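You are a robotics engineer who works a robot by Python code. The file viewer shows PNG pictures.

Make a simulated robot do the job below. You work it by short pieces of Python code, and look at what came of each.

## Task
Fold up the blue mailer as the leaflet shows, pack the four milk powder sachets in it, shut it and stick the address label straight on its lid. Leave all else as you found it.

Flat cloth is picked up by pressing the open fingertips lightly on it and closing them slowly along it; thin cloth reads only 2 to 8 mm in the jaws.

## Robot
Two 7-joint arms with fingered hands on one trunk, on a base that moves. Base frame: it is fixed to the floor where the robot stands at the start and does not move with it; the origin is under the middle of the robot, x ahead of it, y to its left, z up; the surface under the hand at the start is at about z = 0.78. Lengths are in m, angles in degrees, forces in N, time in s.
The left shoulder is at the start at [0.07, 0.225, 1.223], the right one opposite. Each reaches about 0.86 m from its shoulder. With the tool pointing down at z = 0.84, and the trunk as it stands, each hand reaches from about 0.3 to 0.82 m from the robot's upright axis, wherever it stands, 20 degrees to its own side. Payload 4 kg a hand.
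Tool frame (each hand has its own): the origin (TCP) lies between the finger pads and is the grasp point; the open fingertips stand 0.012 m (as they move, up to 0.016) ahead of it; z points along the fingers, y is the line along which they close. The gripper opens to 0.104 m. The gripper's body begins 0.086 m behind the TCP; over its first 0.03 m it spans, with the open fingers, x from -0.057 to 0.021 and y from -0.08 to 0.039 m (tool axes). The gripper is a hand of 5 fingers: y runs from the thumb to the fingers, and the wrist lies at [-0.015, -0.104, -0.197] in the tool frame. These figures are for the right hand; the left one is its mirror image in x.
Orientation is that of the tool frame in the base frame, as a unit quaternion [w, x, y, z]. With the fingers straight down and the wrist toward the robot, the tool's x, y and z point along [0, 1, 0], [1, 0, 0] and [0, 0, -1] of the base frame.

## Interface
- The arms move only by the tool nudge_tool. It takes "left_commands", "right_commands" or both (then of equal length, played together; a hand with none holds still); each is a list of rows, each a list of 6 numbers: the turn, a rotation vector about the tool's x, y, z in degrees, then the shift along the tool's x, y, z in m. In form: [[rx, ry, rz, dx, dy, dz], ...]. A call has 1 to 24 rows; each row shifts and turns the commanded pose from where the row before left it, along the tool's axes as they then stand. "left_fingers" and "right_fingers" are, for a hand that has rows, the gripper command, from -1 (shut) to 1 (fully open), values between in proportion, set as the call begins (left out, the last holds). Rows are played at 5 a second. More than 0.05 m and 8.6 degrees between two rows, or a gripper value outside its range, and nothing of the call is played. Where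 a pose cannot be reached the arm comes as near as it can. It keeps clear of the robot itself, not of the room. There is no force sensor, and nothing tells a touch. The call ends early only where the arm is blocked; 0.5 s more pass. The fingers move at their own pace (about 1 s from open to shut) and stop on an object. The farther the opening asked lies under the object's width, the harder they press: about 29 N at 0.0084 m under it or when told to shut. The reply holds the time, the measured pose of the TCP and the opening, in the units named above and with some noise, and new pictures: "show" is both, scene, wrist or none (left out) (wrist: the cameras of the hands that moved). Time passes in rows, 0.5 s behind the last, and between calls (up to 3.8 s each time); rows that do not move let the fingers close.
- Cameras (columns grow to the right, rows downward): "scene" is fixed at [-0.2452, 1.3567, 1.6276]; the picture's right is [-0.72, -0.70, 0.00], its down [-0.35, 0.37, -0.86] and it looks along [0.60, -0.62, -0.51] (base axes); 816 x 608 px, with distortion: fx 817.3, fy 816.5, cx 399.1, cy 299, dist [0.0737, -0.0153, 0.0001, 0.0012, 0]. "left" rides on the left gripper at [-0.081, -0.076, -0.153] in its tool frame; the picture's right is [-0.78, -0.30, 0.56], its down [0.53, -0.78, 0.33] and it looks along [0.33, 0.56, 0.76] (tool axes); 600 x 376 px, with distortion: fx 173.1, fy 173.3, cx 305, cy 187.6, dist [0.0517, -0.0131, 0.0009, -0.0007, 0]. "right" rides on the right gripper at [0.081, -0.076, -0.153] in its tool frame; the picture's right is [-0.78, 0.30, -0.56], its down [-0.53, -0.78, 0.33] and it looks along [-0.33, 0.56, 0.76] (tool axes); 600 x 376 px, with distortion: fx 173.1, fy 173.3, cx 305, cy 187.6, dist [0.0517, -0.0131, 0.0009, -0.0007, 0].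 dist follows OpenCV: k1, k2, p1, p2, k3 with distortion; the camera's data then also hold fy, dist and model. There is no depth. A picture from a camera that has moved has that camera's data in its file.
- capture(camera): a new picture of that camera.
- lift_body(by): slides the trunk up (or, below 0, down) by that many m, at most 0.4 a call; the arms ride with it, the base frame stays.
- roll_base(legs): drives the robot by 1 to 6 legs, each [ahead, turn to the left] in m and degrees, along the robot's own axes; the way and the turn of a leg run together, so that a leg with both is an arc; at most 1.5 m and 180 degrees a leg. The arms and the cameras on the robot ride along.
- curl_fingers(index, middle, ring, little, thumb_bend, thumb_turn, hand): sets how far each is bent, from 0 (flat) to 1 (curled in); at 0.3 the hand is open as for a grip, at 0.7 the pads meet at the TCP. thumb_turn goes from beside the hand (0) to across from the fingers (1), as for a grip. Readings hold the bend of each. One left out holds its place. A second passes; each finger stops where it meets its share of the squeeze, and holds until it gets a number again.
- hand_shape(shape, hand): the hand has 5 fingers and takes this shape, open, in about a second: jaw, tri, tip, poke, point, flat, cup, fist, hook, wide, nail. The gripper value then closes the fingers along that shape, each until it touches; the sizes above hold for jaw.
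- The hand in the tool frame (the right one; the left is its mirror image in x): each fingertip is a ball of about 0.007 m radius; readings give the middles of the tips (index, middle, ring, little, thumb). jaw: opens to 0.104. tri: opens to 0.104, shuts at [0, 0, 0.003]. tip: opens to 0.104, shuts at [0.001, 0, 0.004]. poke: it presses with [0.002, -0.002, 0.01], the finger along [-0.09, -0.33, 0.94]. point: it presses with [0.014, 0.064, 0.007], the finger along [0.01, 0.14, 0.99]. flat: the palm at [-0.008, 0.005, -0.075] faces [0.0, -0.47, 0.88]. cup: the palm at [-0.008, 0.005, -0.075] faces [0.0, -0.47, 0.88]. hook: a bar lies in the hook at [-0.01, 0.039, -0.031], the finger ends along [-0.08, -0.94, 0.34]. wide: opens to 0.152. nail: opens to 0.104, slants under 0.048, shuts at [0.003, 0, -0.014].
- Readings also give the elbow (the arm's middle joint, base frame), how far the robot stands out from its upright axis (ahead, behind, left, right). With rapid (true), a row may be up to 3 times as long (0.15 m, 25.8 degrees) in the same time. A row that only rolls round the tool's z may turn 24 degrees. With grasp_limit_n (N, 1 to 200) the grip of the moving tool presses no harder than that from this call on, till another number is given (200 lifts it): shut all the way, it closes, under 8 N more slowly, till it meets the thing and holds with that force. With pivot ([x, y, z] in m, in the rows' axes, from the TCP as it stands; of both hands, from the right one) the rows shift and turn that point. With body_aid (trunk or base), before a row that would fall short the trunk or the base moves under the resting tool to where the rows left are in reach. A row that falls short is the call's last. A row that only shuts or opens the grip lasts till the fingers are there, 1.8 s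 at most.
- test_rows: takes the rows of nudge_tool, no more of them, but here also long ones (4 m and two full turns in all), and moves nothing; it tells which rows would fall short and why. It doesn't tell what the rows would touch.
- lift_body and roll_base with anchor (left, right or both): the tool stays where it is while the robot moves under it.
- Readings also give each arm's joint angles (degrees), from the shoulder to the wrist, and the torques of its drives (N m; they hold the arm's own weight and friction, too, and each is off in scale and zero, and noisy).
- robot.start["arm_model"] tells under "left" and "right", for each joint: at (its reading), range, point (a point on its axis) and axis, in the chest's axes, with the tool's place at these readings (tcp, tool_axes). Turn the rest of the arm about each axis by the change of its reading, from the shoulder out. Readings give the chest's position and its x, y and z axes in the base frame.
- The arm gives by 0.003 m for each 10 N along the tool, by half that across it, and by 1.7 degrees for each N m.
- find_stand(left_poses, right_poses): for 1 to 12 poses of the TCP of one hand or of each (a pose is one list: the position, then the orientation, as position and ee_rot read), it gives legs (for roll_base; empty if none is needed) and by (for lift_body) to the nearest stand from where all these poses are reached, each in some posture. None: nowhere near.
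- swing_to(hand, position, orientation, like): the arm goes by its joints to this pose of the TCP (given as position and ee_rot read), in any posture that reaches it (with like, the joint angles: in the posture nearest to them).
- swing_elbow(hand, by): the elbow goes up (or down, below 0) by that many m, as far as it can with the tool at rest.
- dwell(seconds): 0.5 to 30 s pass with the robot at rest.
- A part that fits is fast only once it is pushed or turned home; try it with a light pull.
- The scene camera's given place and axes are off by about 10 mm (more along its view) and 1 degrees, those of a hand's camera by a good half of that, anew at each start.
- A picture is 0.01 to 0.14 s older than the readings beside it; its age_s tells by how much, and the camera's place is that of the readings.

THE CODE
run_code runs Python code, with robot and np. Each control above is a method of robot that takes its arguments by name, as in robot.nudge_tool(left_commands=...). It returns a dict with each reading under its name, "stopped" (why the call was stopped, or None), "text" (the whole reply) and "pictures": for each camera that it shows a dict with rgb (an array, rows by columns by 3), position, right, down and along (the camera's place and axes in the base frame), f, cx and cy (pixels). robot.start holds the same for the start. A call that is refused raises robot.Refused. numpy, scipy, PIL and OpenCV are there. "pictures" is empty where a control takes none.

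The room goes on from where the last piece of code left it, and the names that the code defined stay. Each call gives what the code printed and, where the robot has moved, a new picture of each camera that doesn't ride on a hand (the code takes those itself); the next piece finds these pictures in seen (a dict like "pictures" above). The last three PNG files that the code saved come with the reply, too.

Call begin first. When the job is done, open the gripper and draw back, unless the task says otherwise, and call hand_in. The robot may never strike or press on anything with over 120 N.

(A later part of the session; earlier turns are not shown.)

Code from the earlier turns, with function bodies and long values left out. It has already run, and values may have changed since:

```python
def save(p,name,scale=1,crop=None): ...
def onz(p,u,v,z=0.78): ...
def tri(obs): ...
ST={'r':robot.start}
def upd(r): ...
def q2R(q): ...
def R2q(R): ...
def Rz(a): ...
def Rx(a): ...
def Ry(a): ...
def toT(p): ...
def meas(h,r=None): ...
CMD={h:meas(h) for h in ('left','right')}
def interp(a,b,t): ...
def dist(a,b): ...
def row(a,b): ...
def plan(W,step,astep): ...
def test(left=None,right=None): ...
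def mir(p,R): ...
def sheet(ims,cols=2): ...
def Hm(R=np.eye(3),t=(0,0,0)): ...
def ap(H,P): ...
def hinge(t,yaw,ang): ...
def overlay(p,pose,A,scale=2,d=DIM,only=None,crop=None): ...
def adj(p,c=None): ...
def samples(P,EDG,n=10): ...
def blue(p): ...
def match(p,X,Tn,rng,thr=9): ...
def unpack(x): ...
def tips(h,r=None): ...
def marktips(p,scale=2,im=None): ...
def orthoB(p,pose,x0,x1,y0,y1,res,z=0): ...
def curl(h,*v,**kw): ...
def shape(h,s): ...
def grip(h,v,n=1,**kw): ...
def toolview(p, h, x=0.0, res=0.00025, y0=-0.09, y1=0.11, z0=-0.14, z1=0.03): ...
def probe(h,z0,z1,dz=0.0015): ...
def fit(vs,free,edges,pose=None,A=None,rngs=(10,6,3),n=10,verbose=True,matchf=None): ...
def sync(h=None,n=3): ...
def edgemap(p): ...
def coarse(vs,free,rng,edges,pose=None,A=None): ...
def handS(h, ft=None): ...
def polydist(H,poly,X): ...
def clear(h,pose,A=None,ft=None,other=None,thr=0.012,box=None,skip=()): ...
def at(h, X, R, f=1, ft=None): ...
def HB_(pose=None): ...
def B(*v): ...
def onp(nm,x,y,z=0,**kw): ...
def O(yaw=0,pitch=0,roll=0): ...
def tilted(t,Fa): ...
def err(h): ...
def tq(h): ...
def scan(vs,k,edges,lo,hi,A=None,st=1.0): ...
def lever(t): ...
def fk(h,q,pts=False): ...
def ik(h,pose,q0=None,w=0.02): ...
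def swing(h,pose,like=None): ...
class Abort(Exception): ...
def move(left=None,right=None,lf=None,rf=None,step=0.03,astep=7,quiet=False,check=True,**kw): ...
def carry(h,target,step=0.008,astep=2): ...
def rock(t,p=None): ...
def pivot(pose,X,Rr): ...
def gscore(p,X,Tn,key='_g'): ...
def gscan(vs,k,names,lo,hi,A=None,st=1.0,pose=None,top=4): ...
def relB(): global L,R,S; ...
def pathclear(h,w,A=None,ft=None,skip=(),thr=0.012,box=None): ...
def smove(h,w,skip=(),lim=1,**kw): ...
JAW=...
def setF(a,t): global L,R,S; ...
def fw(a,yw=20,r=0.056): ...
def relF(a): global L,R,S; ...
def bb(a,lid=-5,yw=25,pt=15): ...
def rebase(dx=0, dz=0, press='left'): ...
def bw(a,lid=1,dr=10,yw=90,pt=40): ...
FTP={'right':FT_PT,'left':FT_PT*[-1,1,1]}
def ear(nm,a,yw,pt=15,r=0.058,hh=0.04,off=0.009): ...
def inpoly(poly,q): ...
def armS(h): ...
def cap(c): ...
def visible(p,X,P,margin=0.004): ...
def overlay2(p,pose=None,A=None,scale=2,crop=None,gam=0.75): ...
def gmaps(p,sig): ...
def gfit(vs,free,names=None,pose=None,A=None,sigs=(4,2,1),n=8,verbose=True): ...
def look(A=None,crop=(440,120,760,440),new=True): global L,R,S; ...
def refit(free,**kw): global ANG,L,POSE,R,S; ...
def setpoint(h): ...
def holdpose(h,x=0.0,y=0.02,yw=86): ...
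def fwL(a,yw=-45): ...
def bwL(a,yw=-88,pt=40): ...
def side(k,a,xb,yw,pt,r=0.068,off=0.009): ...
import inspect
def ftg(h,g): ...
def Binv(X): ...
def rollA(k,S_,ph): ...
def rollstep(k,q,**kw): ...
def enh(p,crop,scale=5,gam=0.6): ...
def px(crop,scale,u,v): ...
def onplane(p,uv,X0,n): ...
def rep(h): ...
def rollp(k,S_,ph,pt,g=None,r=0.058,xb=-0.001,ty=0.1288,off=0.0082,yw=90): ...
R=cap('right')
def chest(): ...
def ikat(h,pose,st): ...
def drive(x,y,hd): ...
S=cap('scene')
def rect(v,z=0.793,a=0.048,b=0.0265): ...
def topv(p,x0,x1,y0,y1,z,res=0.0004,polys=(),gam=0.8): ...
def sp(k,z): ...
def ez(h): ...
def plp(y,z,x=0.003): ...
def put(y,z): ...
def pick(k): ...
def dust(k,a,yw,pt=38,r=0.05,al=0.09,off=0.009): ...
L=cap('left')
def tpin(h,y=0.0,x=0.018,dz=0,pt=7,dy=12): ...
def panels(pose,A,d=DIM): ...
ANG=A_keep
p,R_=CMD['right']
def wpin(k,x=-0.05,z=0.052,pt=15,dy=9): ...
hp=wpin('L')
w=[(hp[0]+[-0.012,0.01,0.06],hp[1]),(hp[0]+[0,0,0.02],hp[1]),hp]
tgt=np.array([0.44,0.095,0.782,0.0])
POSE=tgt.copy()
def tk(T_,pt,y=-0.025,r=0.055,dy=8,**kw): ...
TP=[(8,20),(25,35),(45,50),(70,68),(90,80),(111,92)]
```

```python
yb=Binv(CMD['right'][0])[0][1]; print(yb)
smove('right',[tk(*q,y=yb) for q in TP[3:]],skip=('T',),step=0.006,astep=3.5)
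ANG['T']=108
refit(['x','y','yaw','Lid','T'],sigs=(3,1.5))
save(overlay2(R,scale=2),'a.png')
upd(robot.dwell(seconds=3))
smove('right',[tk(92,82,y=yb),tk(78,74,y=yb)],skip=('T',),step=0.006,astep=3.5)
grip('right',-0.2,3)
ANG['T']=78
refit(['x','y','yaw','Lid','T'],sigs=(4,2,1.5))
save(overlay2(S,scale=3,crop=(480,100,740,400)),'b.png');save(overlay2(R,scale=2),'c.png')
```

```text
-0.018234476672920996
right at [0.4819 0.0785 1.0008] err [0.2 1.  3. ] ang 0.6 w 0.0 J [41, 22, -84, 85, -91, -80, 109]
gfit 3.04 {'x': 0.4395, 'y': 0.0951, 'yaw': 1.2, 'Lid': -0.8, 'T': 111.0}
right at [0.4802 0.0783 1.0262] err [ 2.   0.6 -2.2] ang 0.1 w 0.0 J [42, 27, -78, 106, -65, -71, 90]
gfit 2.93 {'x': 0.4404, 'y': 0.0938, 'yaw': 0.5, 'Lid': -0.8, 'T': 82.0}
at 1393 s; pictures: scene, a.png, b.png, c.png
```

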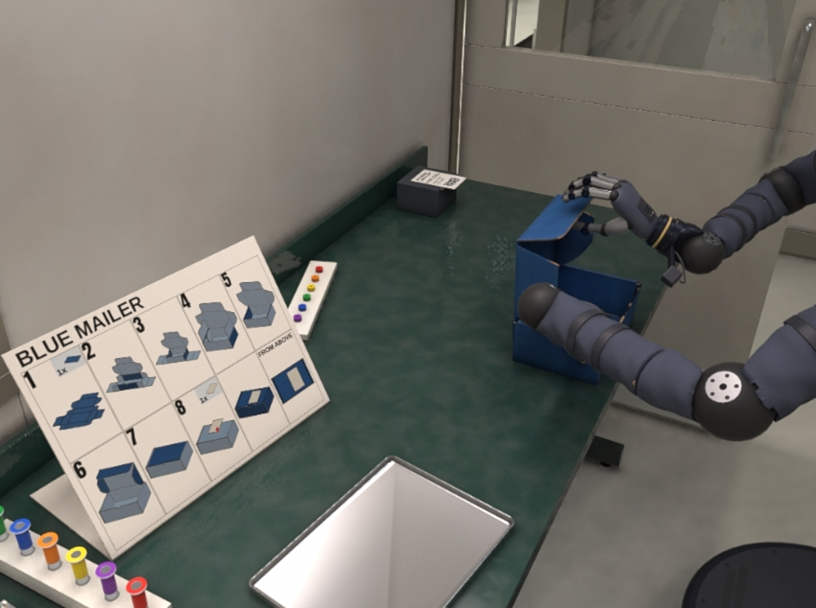

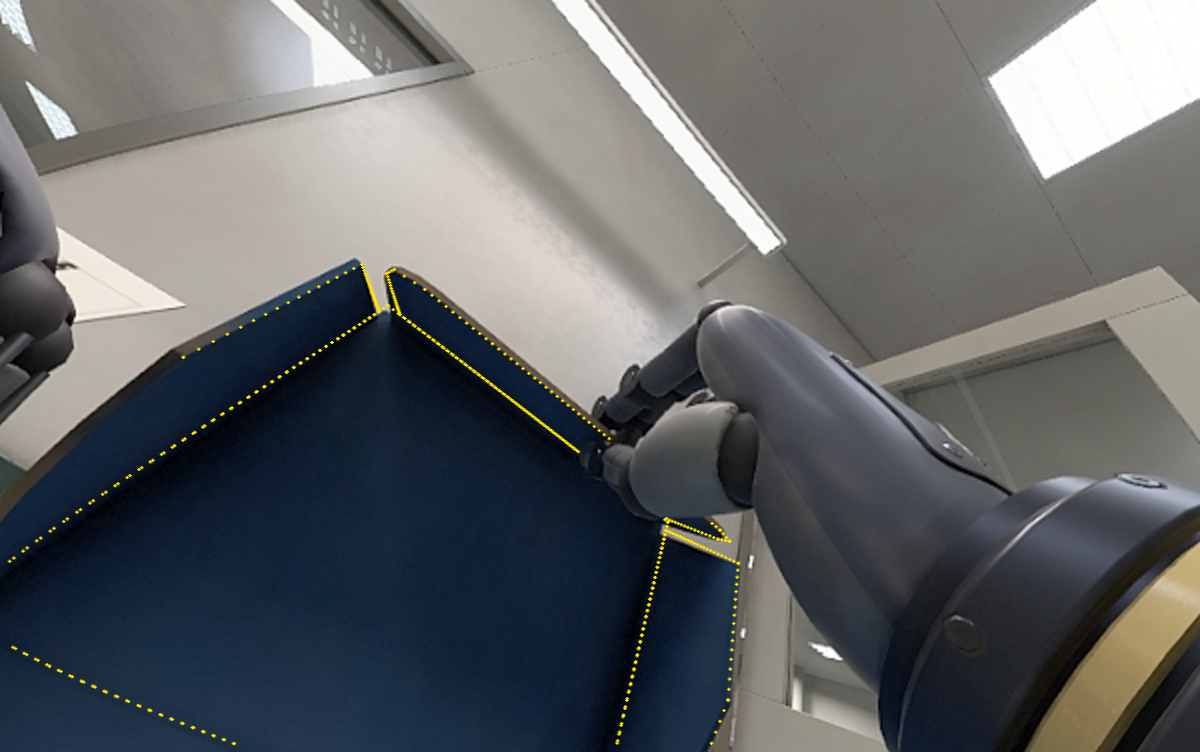

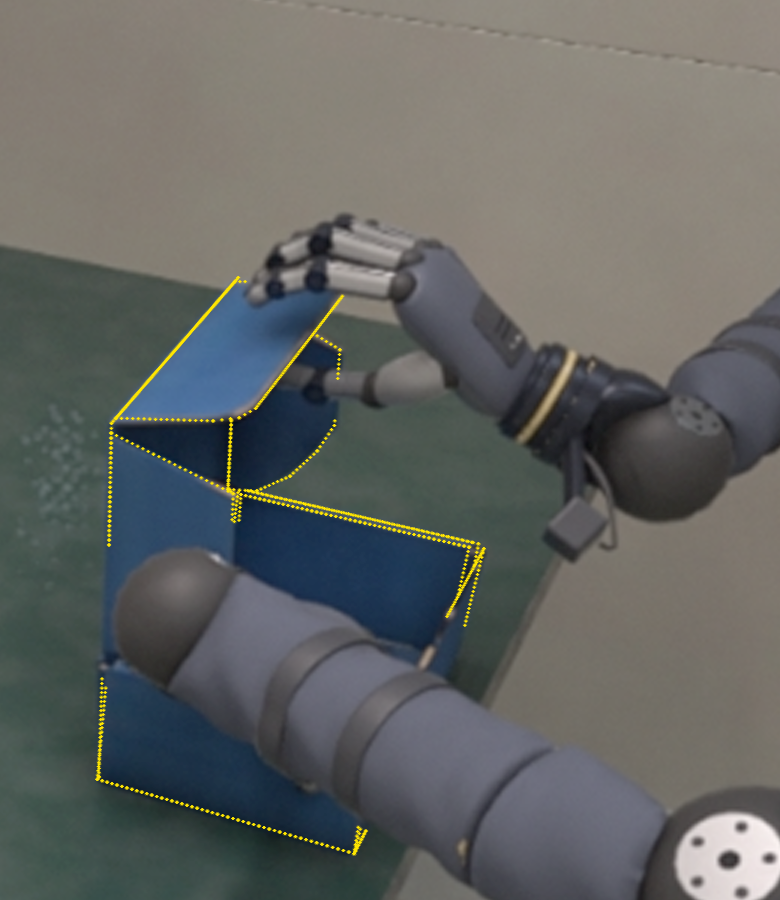

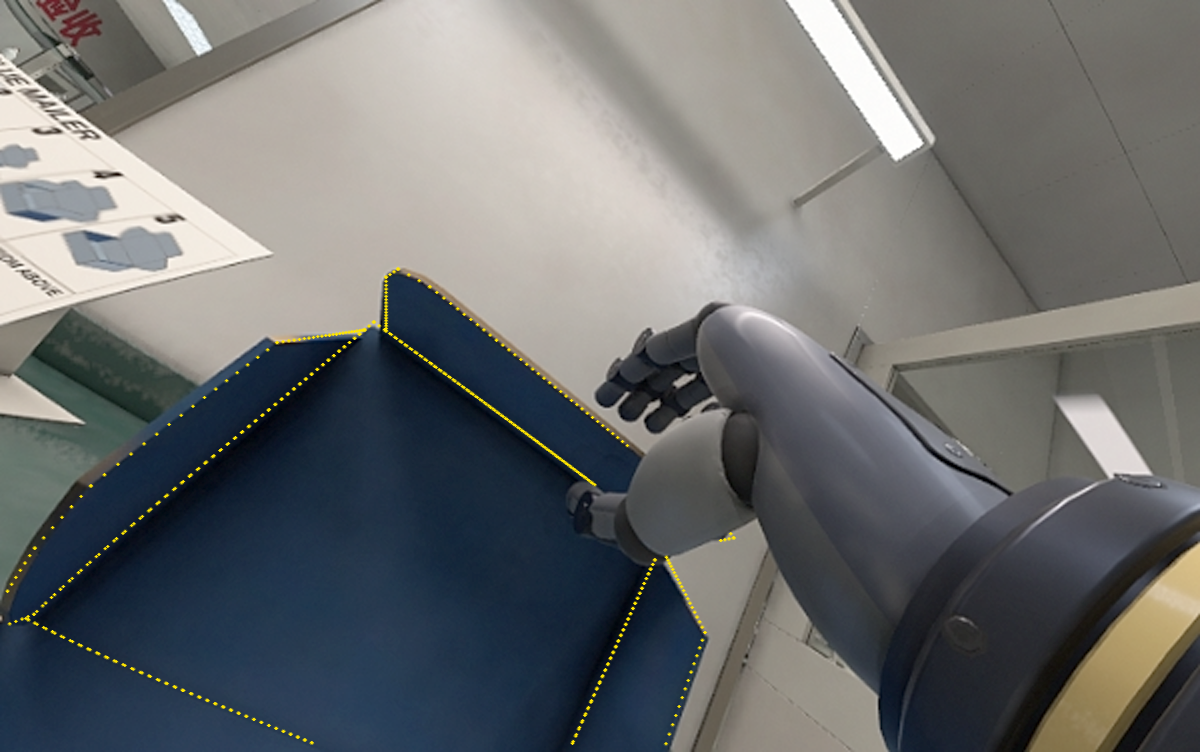

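```python
p,R_=CMD['right']
smove('right',[(p-0.05*R_[:,2],R_),(np.array([0.42,0.10,1.06]),O(0,45))],step=0.02)
grip('right',1,3)
grip('left',-0.35,3); p,R_=CMD['left']
smove('left',[(p+[-0.004,0.005,0.035],R_),(p+[-0.012,0.015,0.062],R_),(np.array([0.38,0.33,0.90]),O(-88,22)),(np.array([0.39,0.34,0.845]),O(-72,35))],skip=('SL','RL','IL'),step=0.02)
refit(['x','y','yaw','Lid','T','DL','DR','F'],sigs=(2.5,1.2))
def lidp(lam,pt,rho=0.113,y=0.008,off=0.0082,ft=None):
    X=onp('Lid',rho,y-0.011,-off,Lid=lam+90-ANG['B'])
    return at('right',X,O(POSE[3],pt),1,JAW['right'] if ft is None else ft)
def lamA(lam,T_=None): return dict(ANG,Lid=lam+90-ANG['B'],T=ANG['T'] if T_ is None else T_)
for lam,pt,T_ in [(-8,0,None),(0,0,None),(15,4,None),(30,8,None),(45,14,None),(54,20,None),(54,20,103),(61,18,101),(68,16,98),(80,12,92),(90,8,88)]:
    p=lidp(lam,pt); A=lamA(max(lam,-3),T_); H=panels(POSE,A)['T'][0]
    th=p[0]+p[1]@JAW['right'][4]; 
    print(lam,pt,T_,'tip',np.round(Binv(ap(H,[(0.074,0,0)]))[0][[0,2]],3),'thumb in tuck frame',np.round(ap(np.linalg.inv(H),th)[0],3),clear('right',p,A,JAW['right'],thr=0.012))
save(overlay2(L,scale=2),'b.png');save(overlay2(R,scale=2),'c.png')
```

```text
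right at [0.4219 0.1008 1.06  ] err [ 1.9  0.8 -0. ] ang 0.2 w 0.0416 J [42, 16, -65, 123, -30, -93, 62]
near {'F': ('idx2', 9, 0.0), 'DL': ('lit1', 9, 0.05)}
left at [0.391  0.3402 0.8459] err [1.  0.2 0.9] ang 0.4 w 0.0351 J [21, 46, -28, 76, 125, -64, -92]
gfit 3.11 {'x': 0.4413, 'y': 0.0944, 'yaw': 0.8, 'Lid': -0.8, 'T': 80.7, 'DL': 96.0, 'DR': 95.0, 'F': 87.6}
-8 0 None tip [0.017 0.247] thumb in tuck frame [0.092 0.008 0.059] {'Lid': ('idx1', 2), 'T': ('th1', -1)}
0 0 None tip [0.009 0.244] thumb in tuck frame [0.103 0.008 0.053] {'Lid': ('idx1', -3), 'T': ('idx1', -3)}
15 4 None tip [-0.031  0.219] thumb in tuck frame [0.105 0.008 0.031] {'Lid': ('ringT', 0), 'T': ('idx1', 3)}
30 8 None tip [-0.063  0.186] thumb in tuck frame [0.101 0.008 0.008] {'Lid': ('idxT', 0), 'T': ('th2', 9)}
45 14 None tip [-0.085  0.145] thumb in tuck frame [ 0.096  0.008 -0.01 ] {'Lid': ('idxT', 0)}
54 20 None tip [-0.092  0.118] thumb in tuck frame [ 0.093  0.008 -0.015] {'Lid': ('idxT', 0)}
54 20 103 tip [-0.069  0.102] thumb in tuck frame [ 0.08   0.008 -0.05 ] {'Lid': ('idxT', 0)}
61 18 101 tip [-0.072  0.084] thumb in tuck frame [ 0.068  0.008 -0.059] {'Lid': ('midT', 0)}
68 16 98 tip [-0.075  0.066] thumb in tuck frame [ 0.055  0.008 -0.066] {'Lid': ('midT', 0)}
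80 12 92 tip [-0.076  0.035] thumb in tuck frame [ 0.033  0.008 -0.075] {'Lid': ('midT', 0)}
90 8 88 tip [-0.071  0.008] thumb in tuck frame [ 0.01   0.008 -0.08 ] {'Lid': ('midT', 0)}
at 1405 s; pictures: scene, b.png, c.png
```

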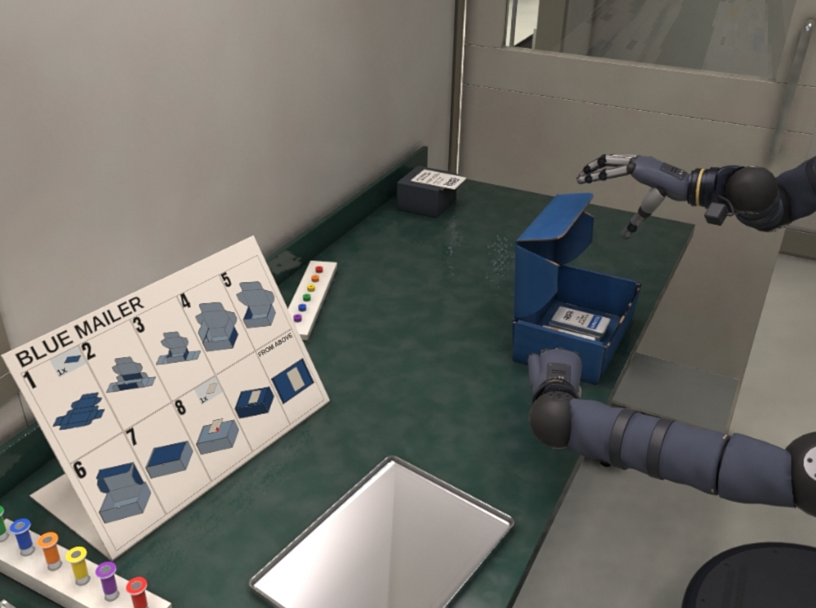

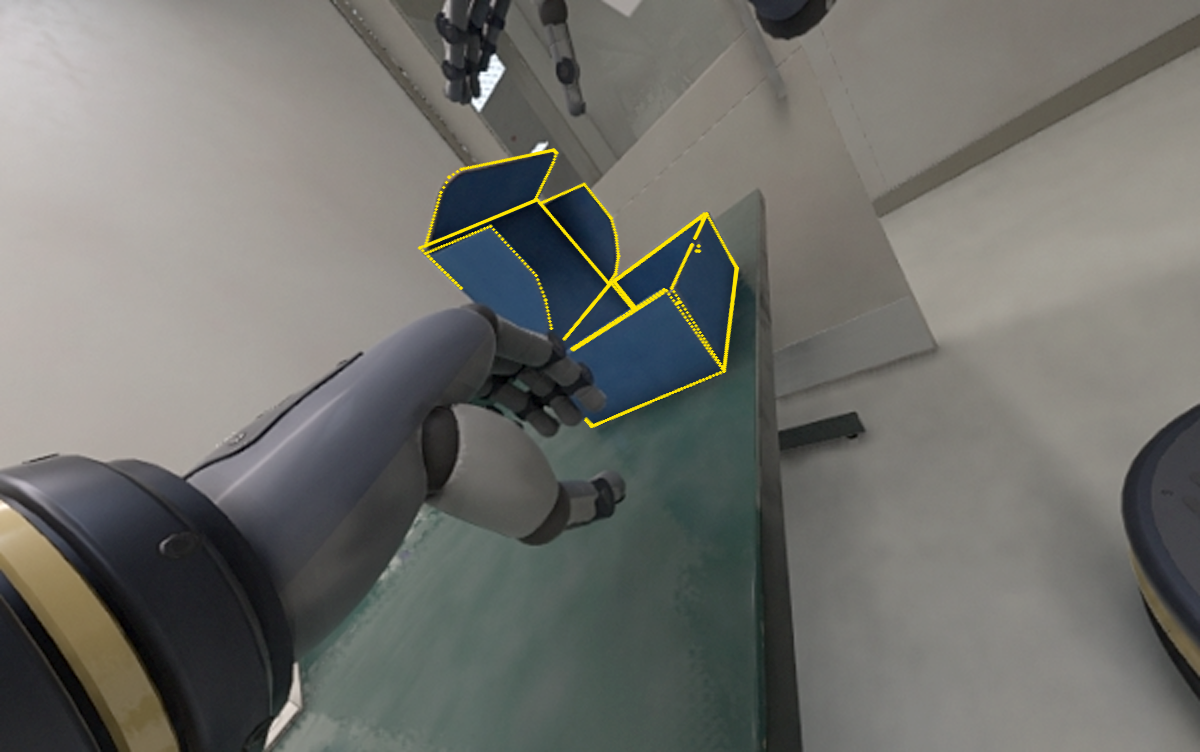

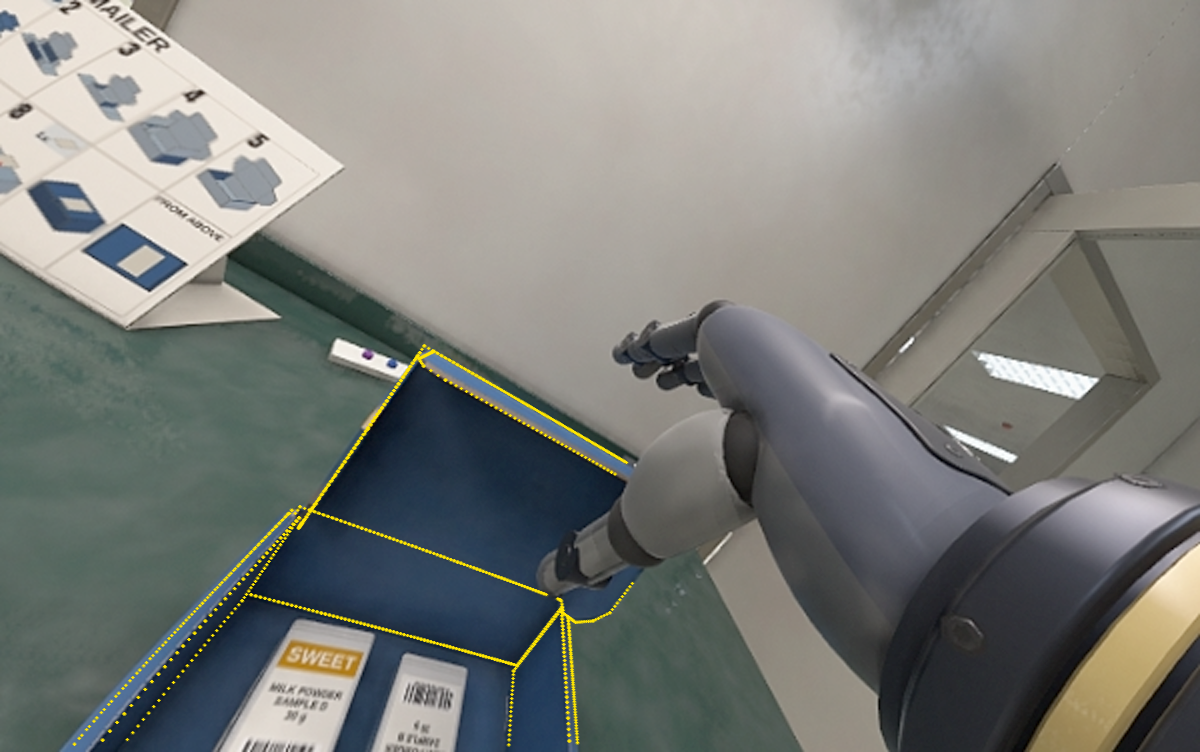

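```python
def lidp(lam,pt,y=-0.012,off=0.0082,rho=None):
    rho=0.123+0.010*max(lam,0)/90 if rho is None else rho
    X=onp('Lid',rho,y-0.011,-off,Lid=lam+90-ANG['B'])
    return at('right',X,O(POSE[3],pt),1,JAW['right'])
LP=[(-8,-2),(0,-2),(15,0),(30,3),(42,6),(52,8)]
p0=lidp(*LP[0])
w=[(np.array([0.44,0.09,1.085]),O(0,20)),(p0[0]+[0,0,0.075],p0[1]),p0]
print(pathclear('right',w,thr=0.015))
for lam,pt in LP[1:]: print(lam,clear('right',lidp(lam,pt),lamA(lam),JAW['right']))
test(right=w+[lidp(*q) for q in LP[1:]])
smove('right',w,step=0.025)
move(right=[lidp(*q) for q in LP[1:4]],step=0.008)
ANG['Lid']=30+90-ANG['B']
refit(['x','y','yaw','Lid','T'],sigs=(4,2,1.2))
save(overlay2(S,scale=3,crop=(480,130,740,400)),'a.png');save(overlay2(L,scale=2),'b.png');save(overlay2(R,scale=2),'c.png')
```

```text
{'Lid': ('idx2', 6, 1.0), 'T': ('idx2', 6, 1.0)}
0 {'Lid': ('litT', -1), 'T': ('idx2', -1)}
15 {'Lid': ('ringT', 0), 'T': ('litT', 4)}
30 {'Lid': ('idxT', 0), 'T': ('litT', 9)}
42 {'Lid': ('midT', 0), 'T': ('litT', 12)}
52 {'Lid': ('midT', 0)}
every row is in reach
right fingertips at the last pose, as now bent (base frame): [[0.387, 0.202, 0.949], [0.392, 0.185, 0.948], [0.396, 0.17, 0.952], [0.396, 0.153, 0.97], [0.276, 0.162, 0.934]]
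near {'Lid': ('idx2', 6, 1.0), 'T': ('idx2', 6, 1.0)}
right at [0.4907 0.0824 0.9887] err [ 1.6 -1.  -1.6] ang 0.3 w 0.0989 J [60, 14, -55, 92, 28, -96, 54]
right at [0.4088 0.0824 0.9776] err [ 1.3  0.1 -0.4] ang 0.4 w 0.0954 J [53, 18, -59, 113, 21, -104, 65]
gfit 1.62 {'x': 0.4265, 'y': 0.1032, 'yaw': -3.8, 'Lid': 36.4, 'T': 76.9}
at 1412 s; pictures: scene, a.png, b.png, c.png
```

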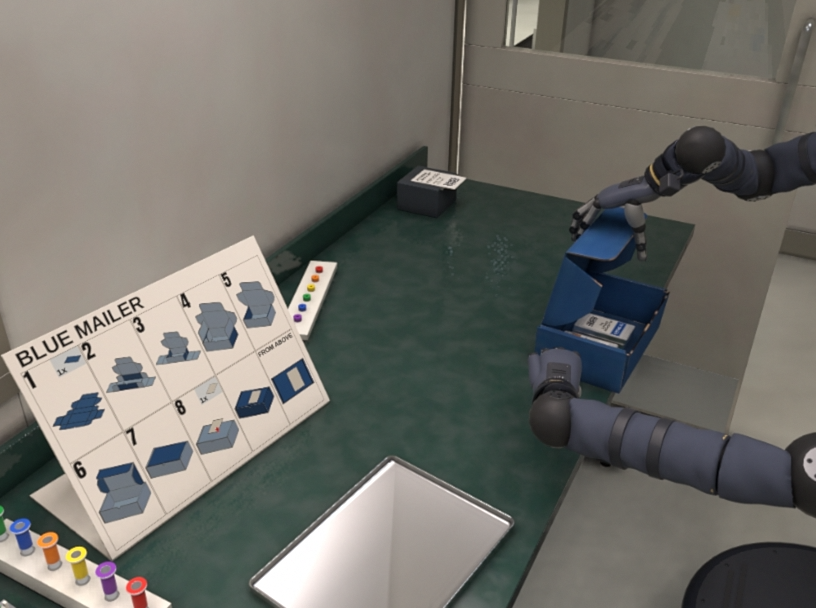

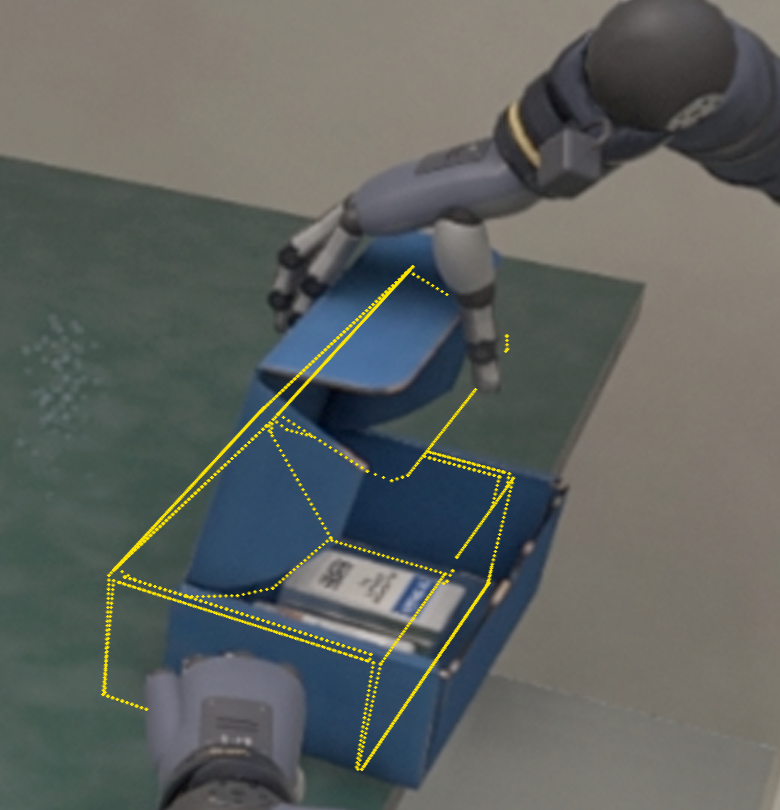

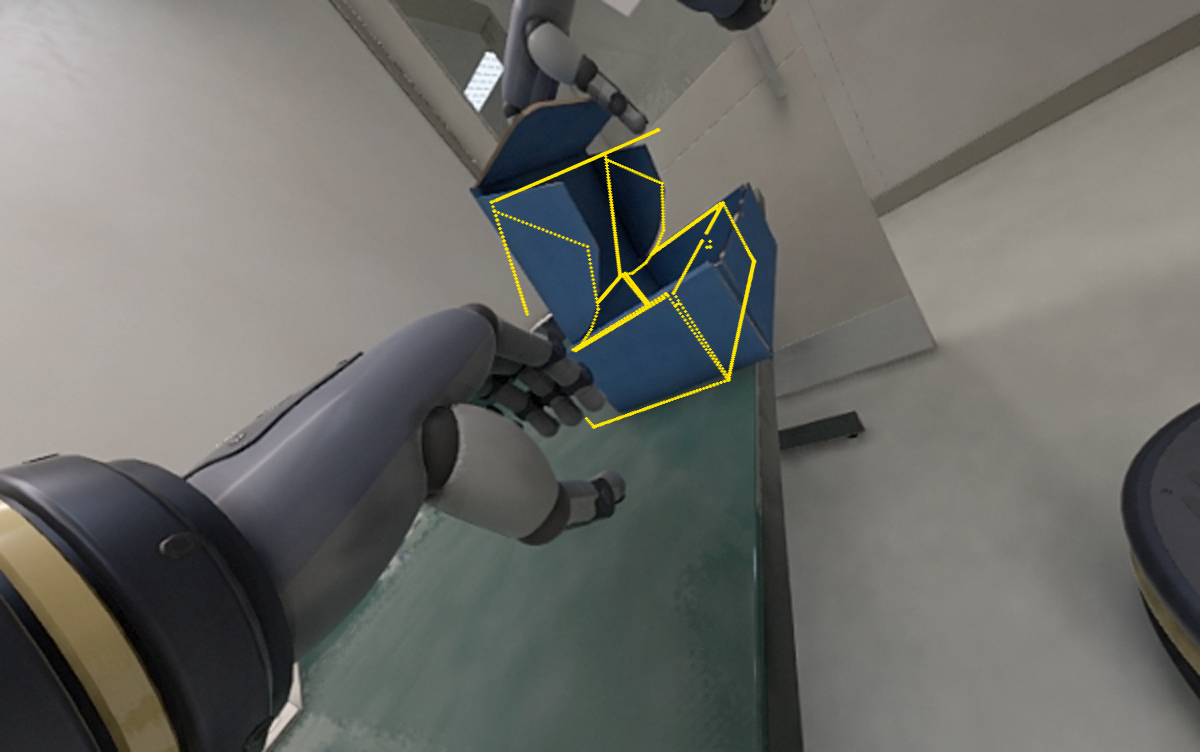

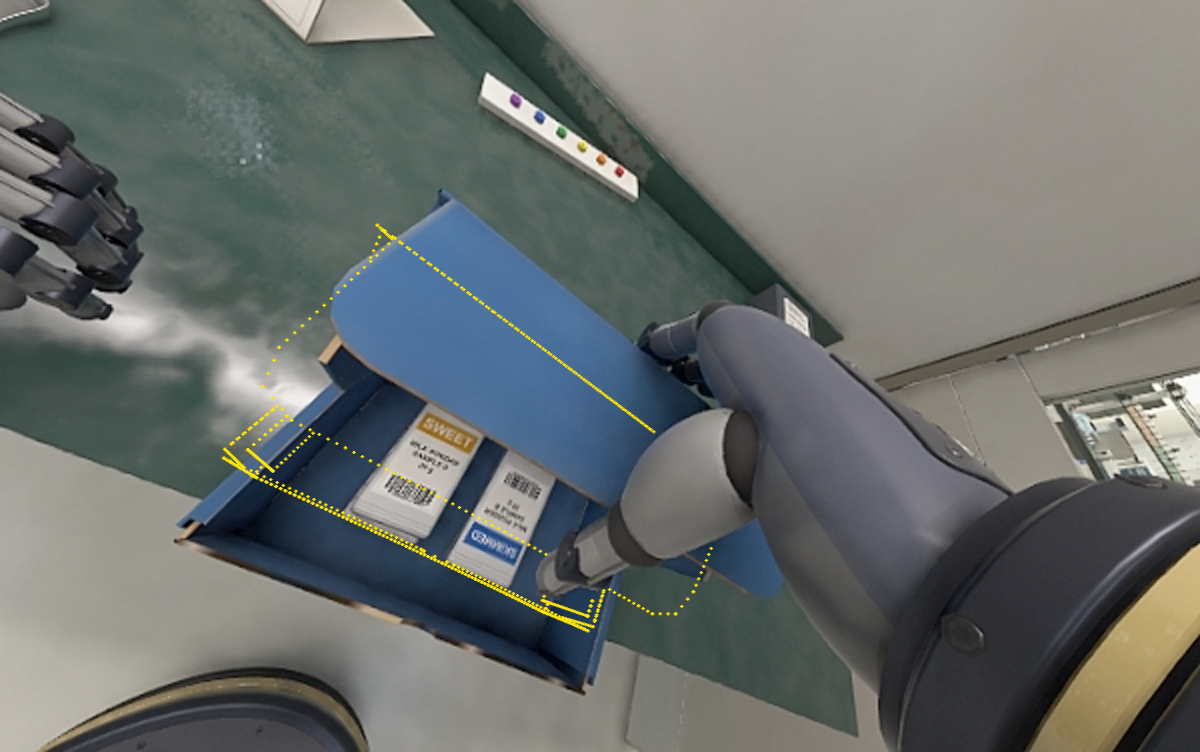

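```python
src=inspect.getsource(gfit).replace("PI={'x':0,'y':1,'z':2,'yaw':3}","PI={'x':0,'y':1,'z':2,'yaw':3,'tilt':4,'roll':5}").replace("0.6 if k=='yaw'","0.6 if k in ('yaw','tilt','roll')").replace('def gfit','def gfit6')
exec(src)
best=[]
for x0,tl,z0 in ((0.39,0,0.782),(0.39,-5,0.787)):
    P6,A6=gfit6([L,R,S],['x','y','z','yaw','tilt','Lid','T'],pose=[x0,0.096,z0,0,tl,0],A=dict(ANG,Lid=11,T=80),sigs=(5,2.5,1.2))
    best.append((P6,A6))
P6,A6=best[0]
save(overlay2(S,pose=P6,A=A6,scale=3,crop=(480,130,740,400)),'a.png');save(overlay2(L,pose=P6,A=A6,scale=2),'b.png');save(overlay2(R,pose=P6,A=A6,scale=2),'c.png')
```

```text
gfit 2.70 {'x': 0.3975, 'y': 0.0957, 'z': 0.776, 'yaw': -2.7, 'tilt': -4.8, 'Lid': 11.0, 'T': 79.8}
gfit 2.72 {'x': 0.3978, 'y': 0.0957, 'z': 0.776, 'yaw': -2.7, 'tilt': -5.0, 'Lid': 11.0, 'T': 79.9}
at 1412 s; pictures: a.png, b.png, c.png
```

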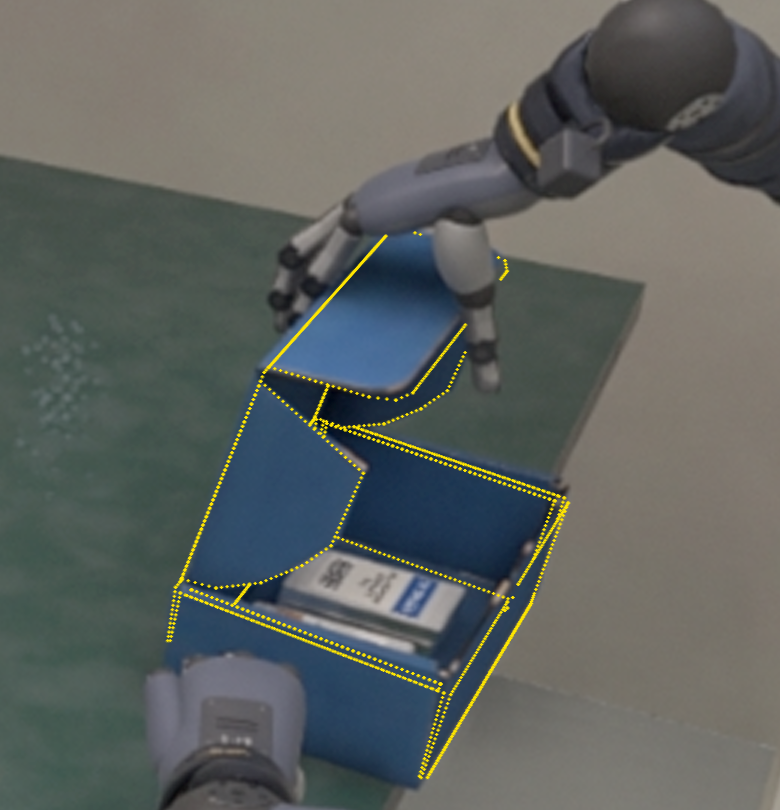

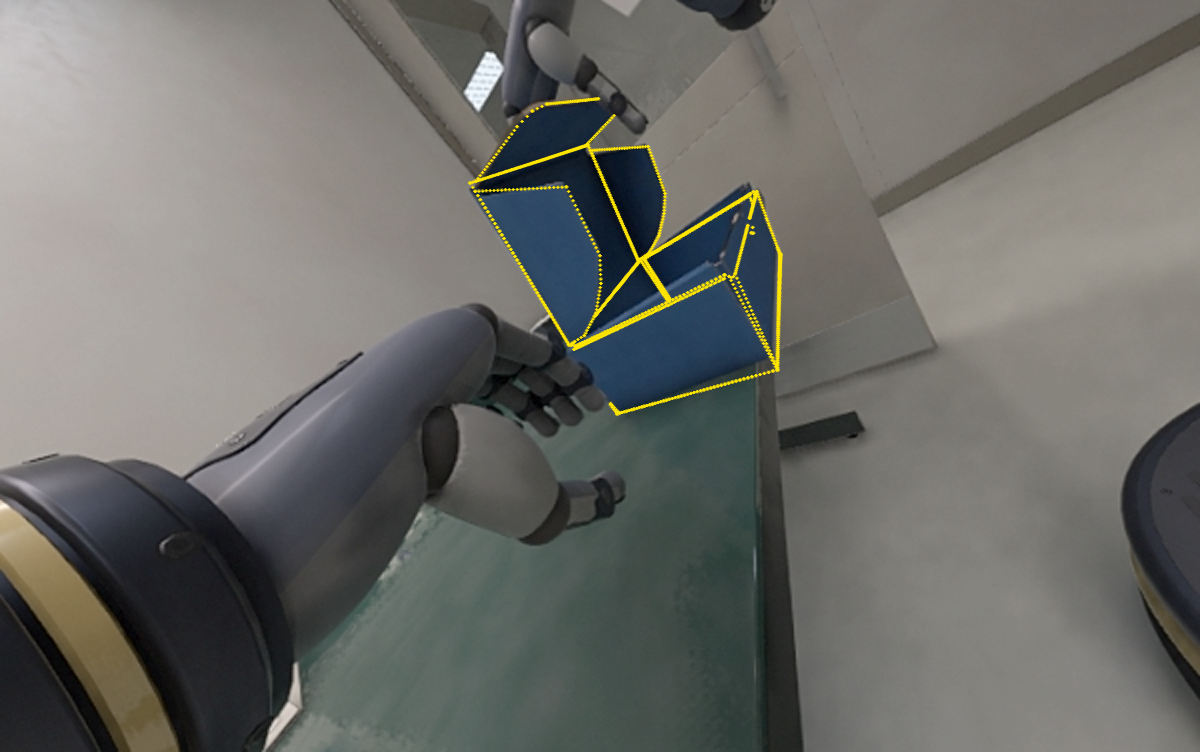

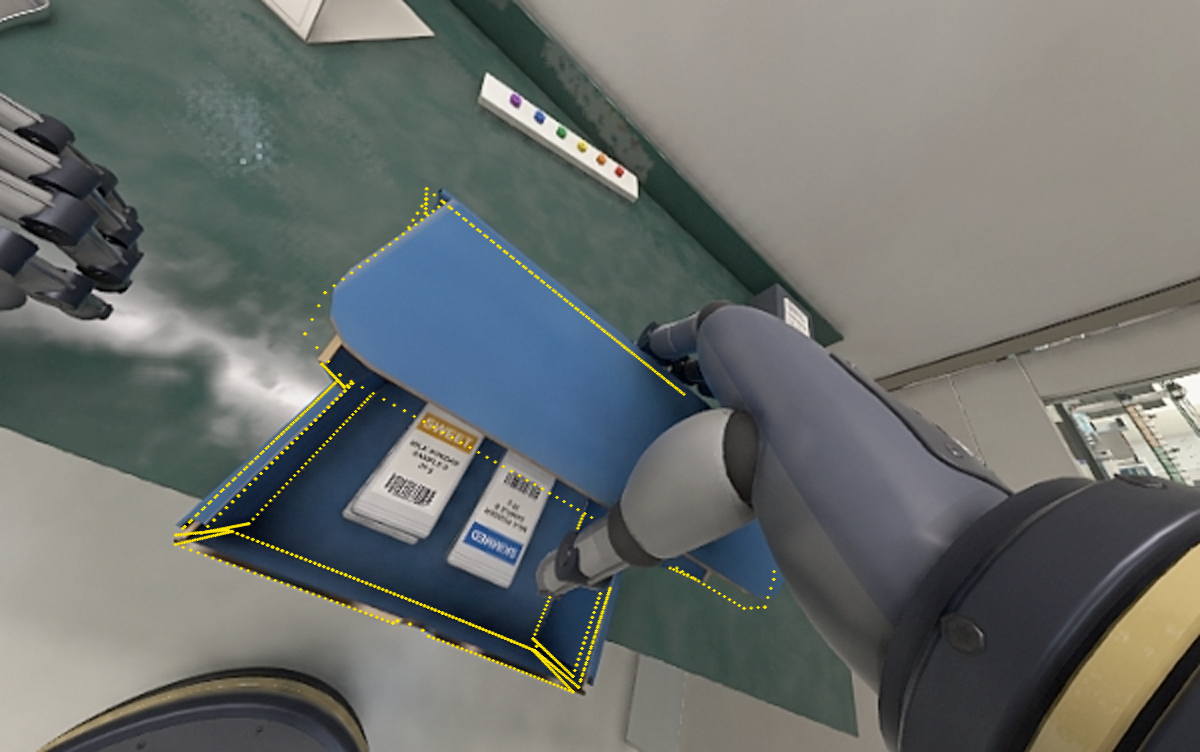

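```python
POSE=np.array([0.3975,0.0957,0.782,-2.7]); ANG.update(B=91,Lid=11,T=80)
POSE,ANG=gfit([L,R,S],['x','y','yaw','B','Lid','T','F'],sigs=(3,1.5))
save(overlay2(L,scale=4,crop=(220,40,400,220)),'a.png')
p,R_=CMD['left']
smove('left',[(np.array([0.30,0.36,0.86]),O(-60,35))],step=0.03)
setpoint('left')
def fstop(dx=0,z=0.055,y=0.0,yw=-42,pt=33,off=0.0085):
    X=onp('F',z,-y,-off)+[dx,0,0]; return at('left',X,O(yw,pt),0,FTP['left'])
w=[(fstop(-0.04)[0]+[0,0.05,0.03],fstop()[1]),fstop(-0.015)]
print(pathclear('left',w,thr=0.02),clear('left',fstop(0.05),thr=0.03,skip=list(panels(POSE,ANG))))
test(left=w+[fstop(0.05)])
```

```text
gfit 2.76 {'x': 0.393, 'y': 0.0957, 'yaw': -2.7, 'B': 91.0, 'Lid': 10.2, 'T': 81.5, 'F': 88.0}
left at [0.299  0.3602 0.8614] err [-1.   0.2  1.4] ang 0.3 w 0.0351 J [-12, 60, -12, 103, 133, -42, -92]
{'F': ('idxT', 15, 1.0)} {'table': ('lit1', 14)}
every row is in reach
left fingertips at the last pose, as now bent (base frame): [[0.316, 0.195, 0.834], [0.231, 0.26, 0.805], [0.233, 0.276, 0.809], [0.236, 0.288, 0.812], [0.262, 0.214, 0.8]]
at 1420 s; pictures: scene, a.png
```

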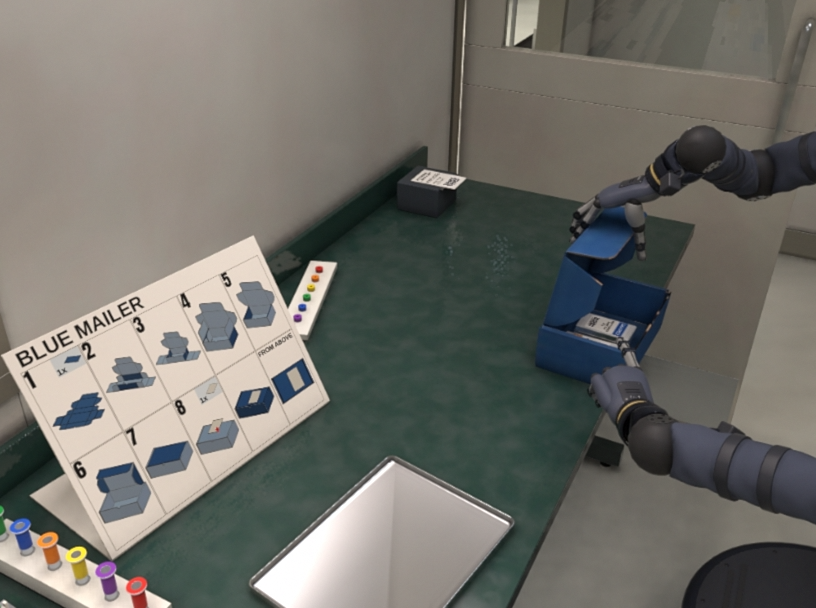

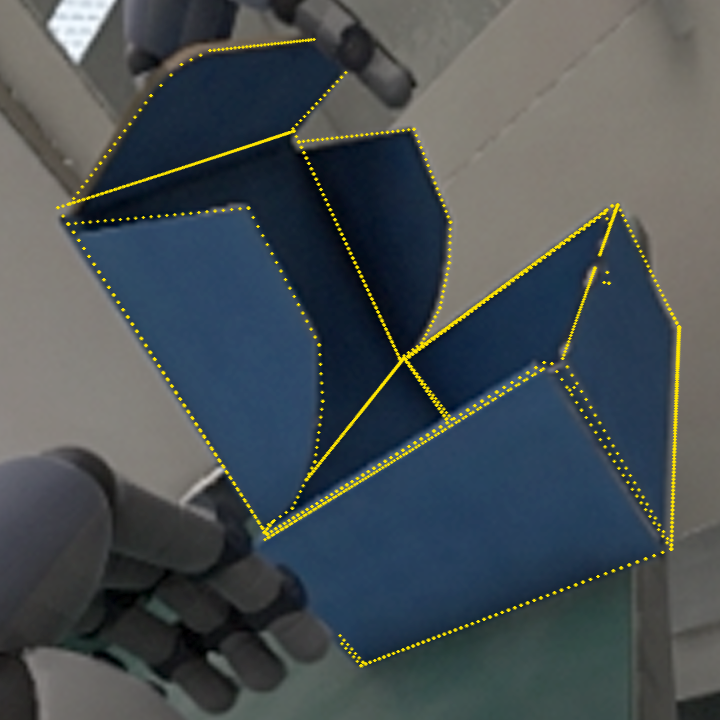

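```python
f0=fstop(0,y=-0.018,z=0.058,pt=30)
w=[(f0[0]+[-0.04,0.05,0.03],f0[1]),(f0[0]+[-0.012,0,0],f0[1])]
smove('left',w,step=0.025)
move(left=(f0[0]+[0.022,0,0],f0[1]),step=0.004)
POSE[0]+=0.02; ANG['Lid']=19; ANG['F']=90
refit(['x','y','yaw','Lid','F'],sigs=(4,2,1.2))
save(overlay2(S,scale=3,crop=(480,130,740,400)),'a.png');save(overlay2(L,scale=2),'b.png');save(overlay2(R,scale=2),'c.png')
```

```text
near {'F': ('idxT', 12, 1.0)}
left at [0.2474 0.1411 0.7693] err [0.2 2.2 1.5] ang 0.1 w 0.0506 J [16, 47, -77, 115, 136, 28, -100]
left at [0.2817 0.1382 0.7686] err [ 0.5 -0.6  0.8] ang 0.2 w 0.0576 J [21, 45, -78, 111, 140, 25, -100]
gfit 3.00 {'x': 0.414, 'y': 0.0937, 'yaw': -3.8, 'Lid': 16.0, 'F': 89.8}
at 1426 s; pictures: scene, a.png, b.png, c.png
```

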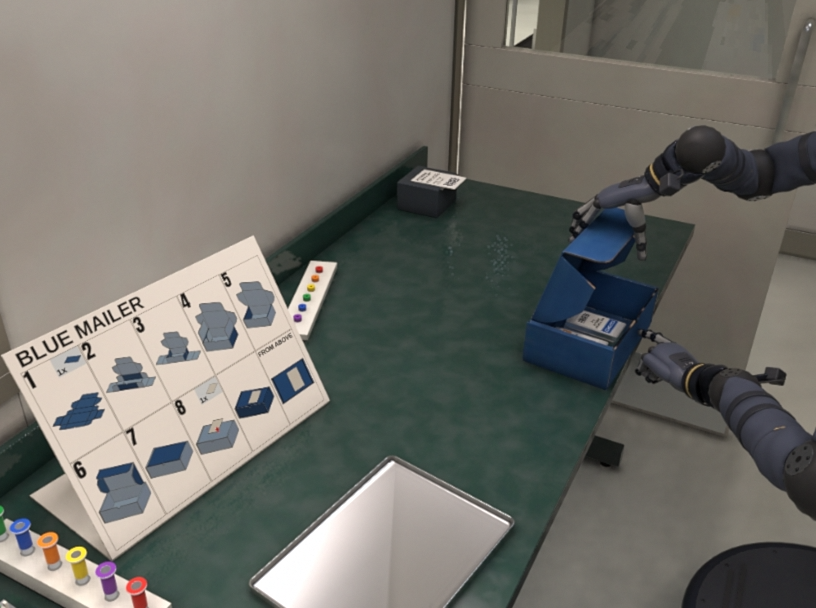

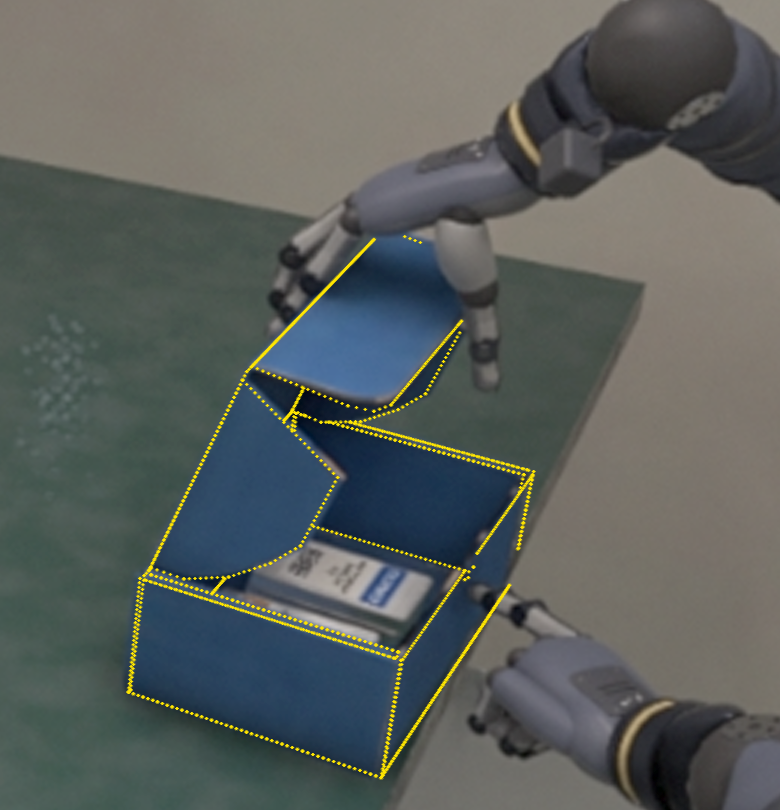

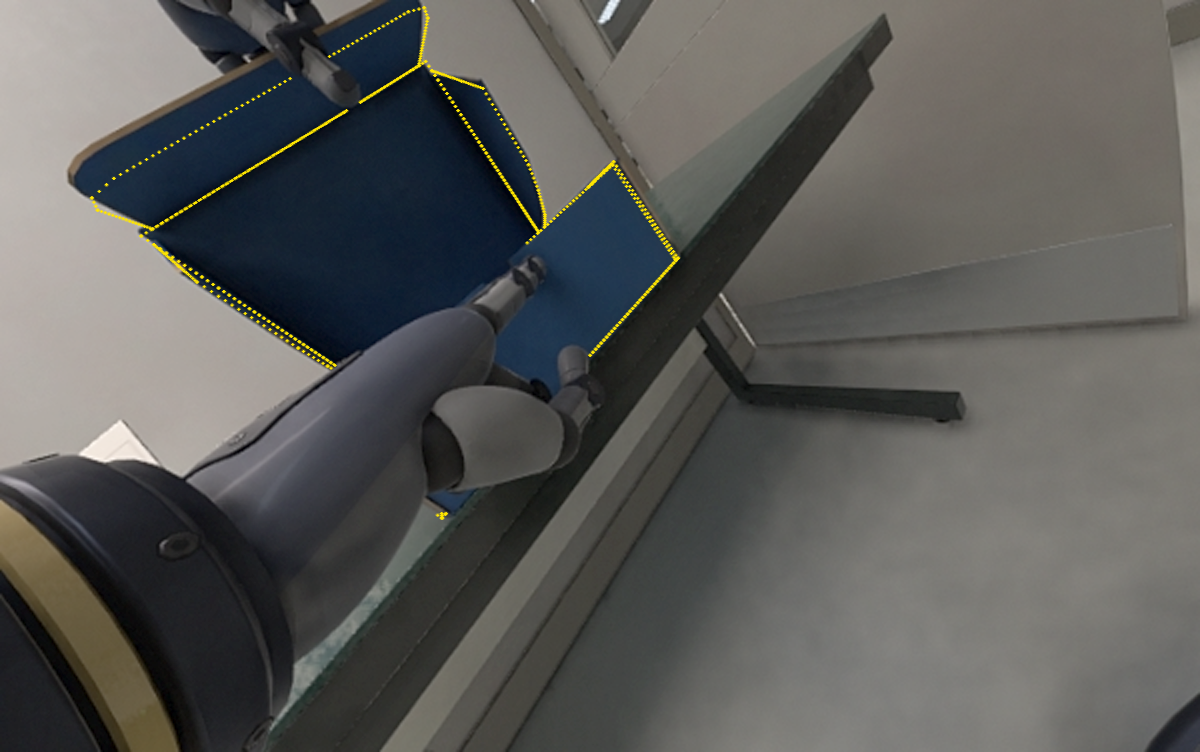

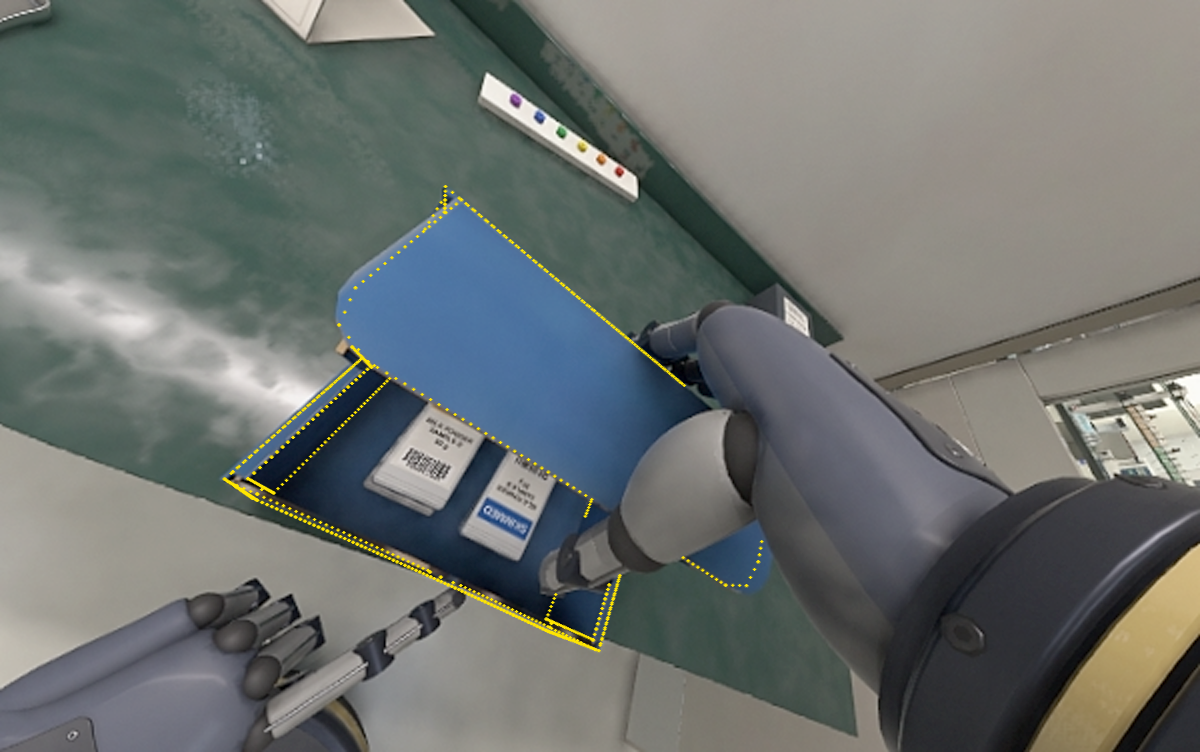

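```python
ANG['T']=74
POSE,ANG=gfit([L,R,S],['T','DL','DR','Lid'],sigs=(3,1.5))
move(left=(f0[0]+[0.040,0,0],f0[1]),step=0.004)
POSE[0]+=0.018
move(right=[lidp(27,3,rho=0.124),lidp(36,5)],step=0.005)
ANG['Lid']=36+90-ANG['B']
refit(['x','y','yaw','Lid','T'],sigs=(4,2,1.2))
save(overlay2(S,scale=4,crop=(500,190,690,400)),'a.png');save(overlay2(L,scale=2),'b.png');save(overlay2(R,scale=2),'c.png')
```

```text
gfit 3.02 {'T': 73.6, 'DL': 96.8, 'DR': 94.2, 'Lid': 16.8}
left at [0.2993 0.1413 0.7693] err [0.1 2.5 1.5] ang 0.2 w 0.0525 J [24, 44, -78, 109, 142, 24, -100]
right at [0.3818 0.0854 0.9692] err [ 1.9 -0.1 -0.9] ang 0.2 w 0.0951 J [51, 17, -62, 117, 15, -109, 71]
gfit 2.49 {'x': 0.4244, 'y': 0.0932, 'yaw': -4.7, 'Lid': 38.2, 'T': 69.6}
at 1432 s; pictures: scene, a.png, b.png, c.png
```

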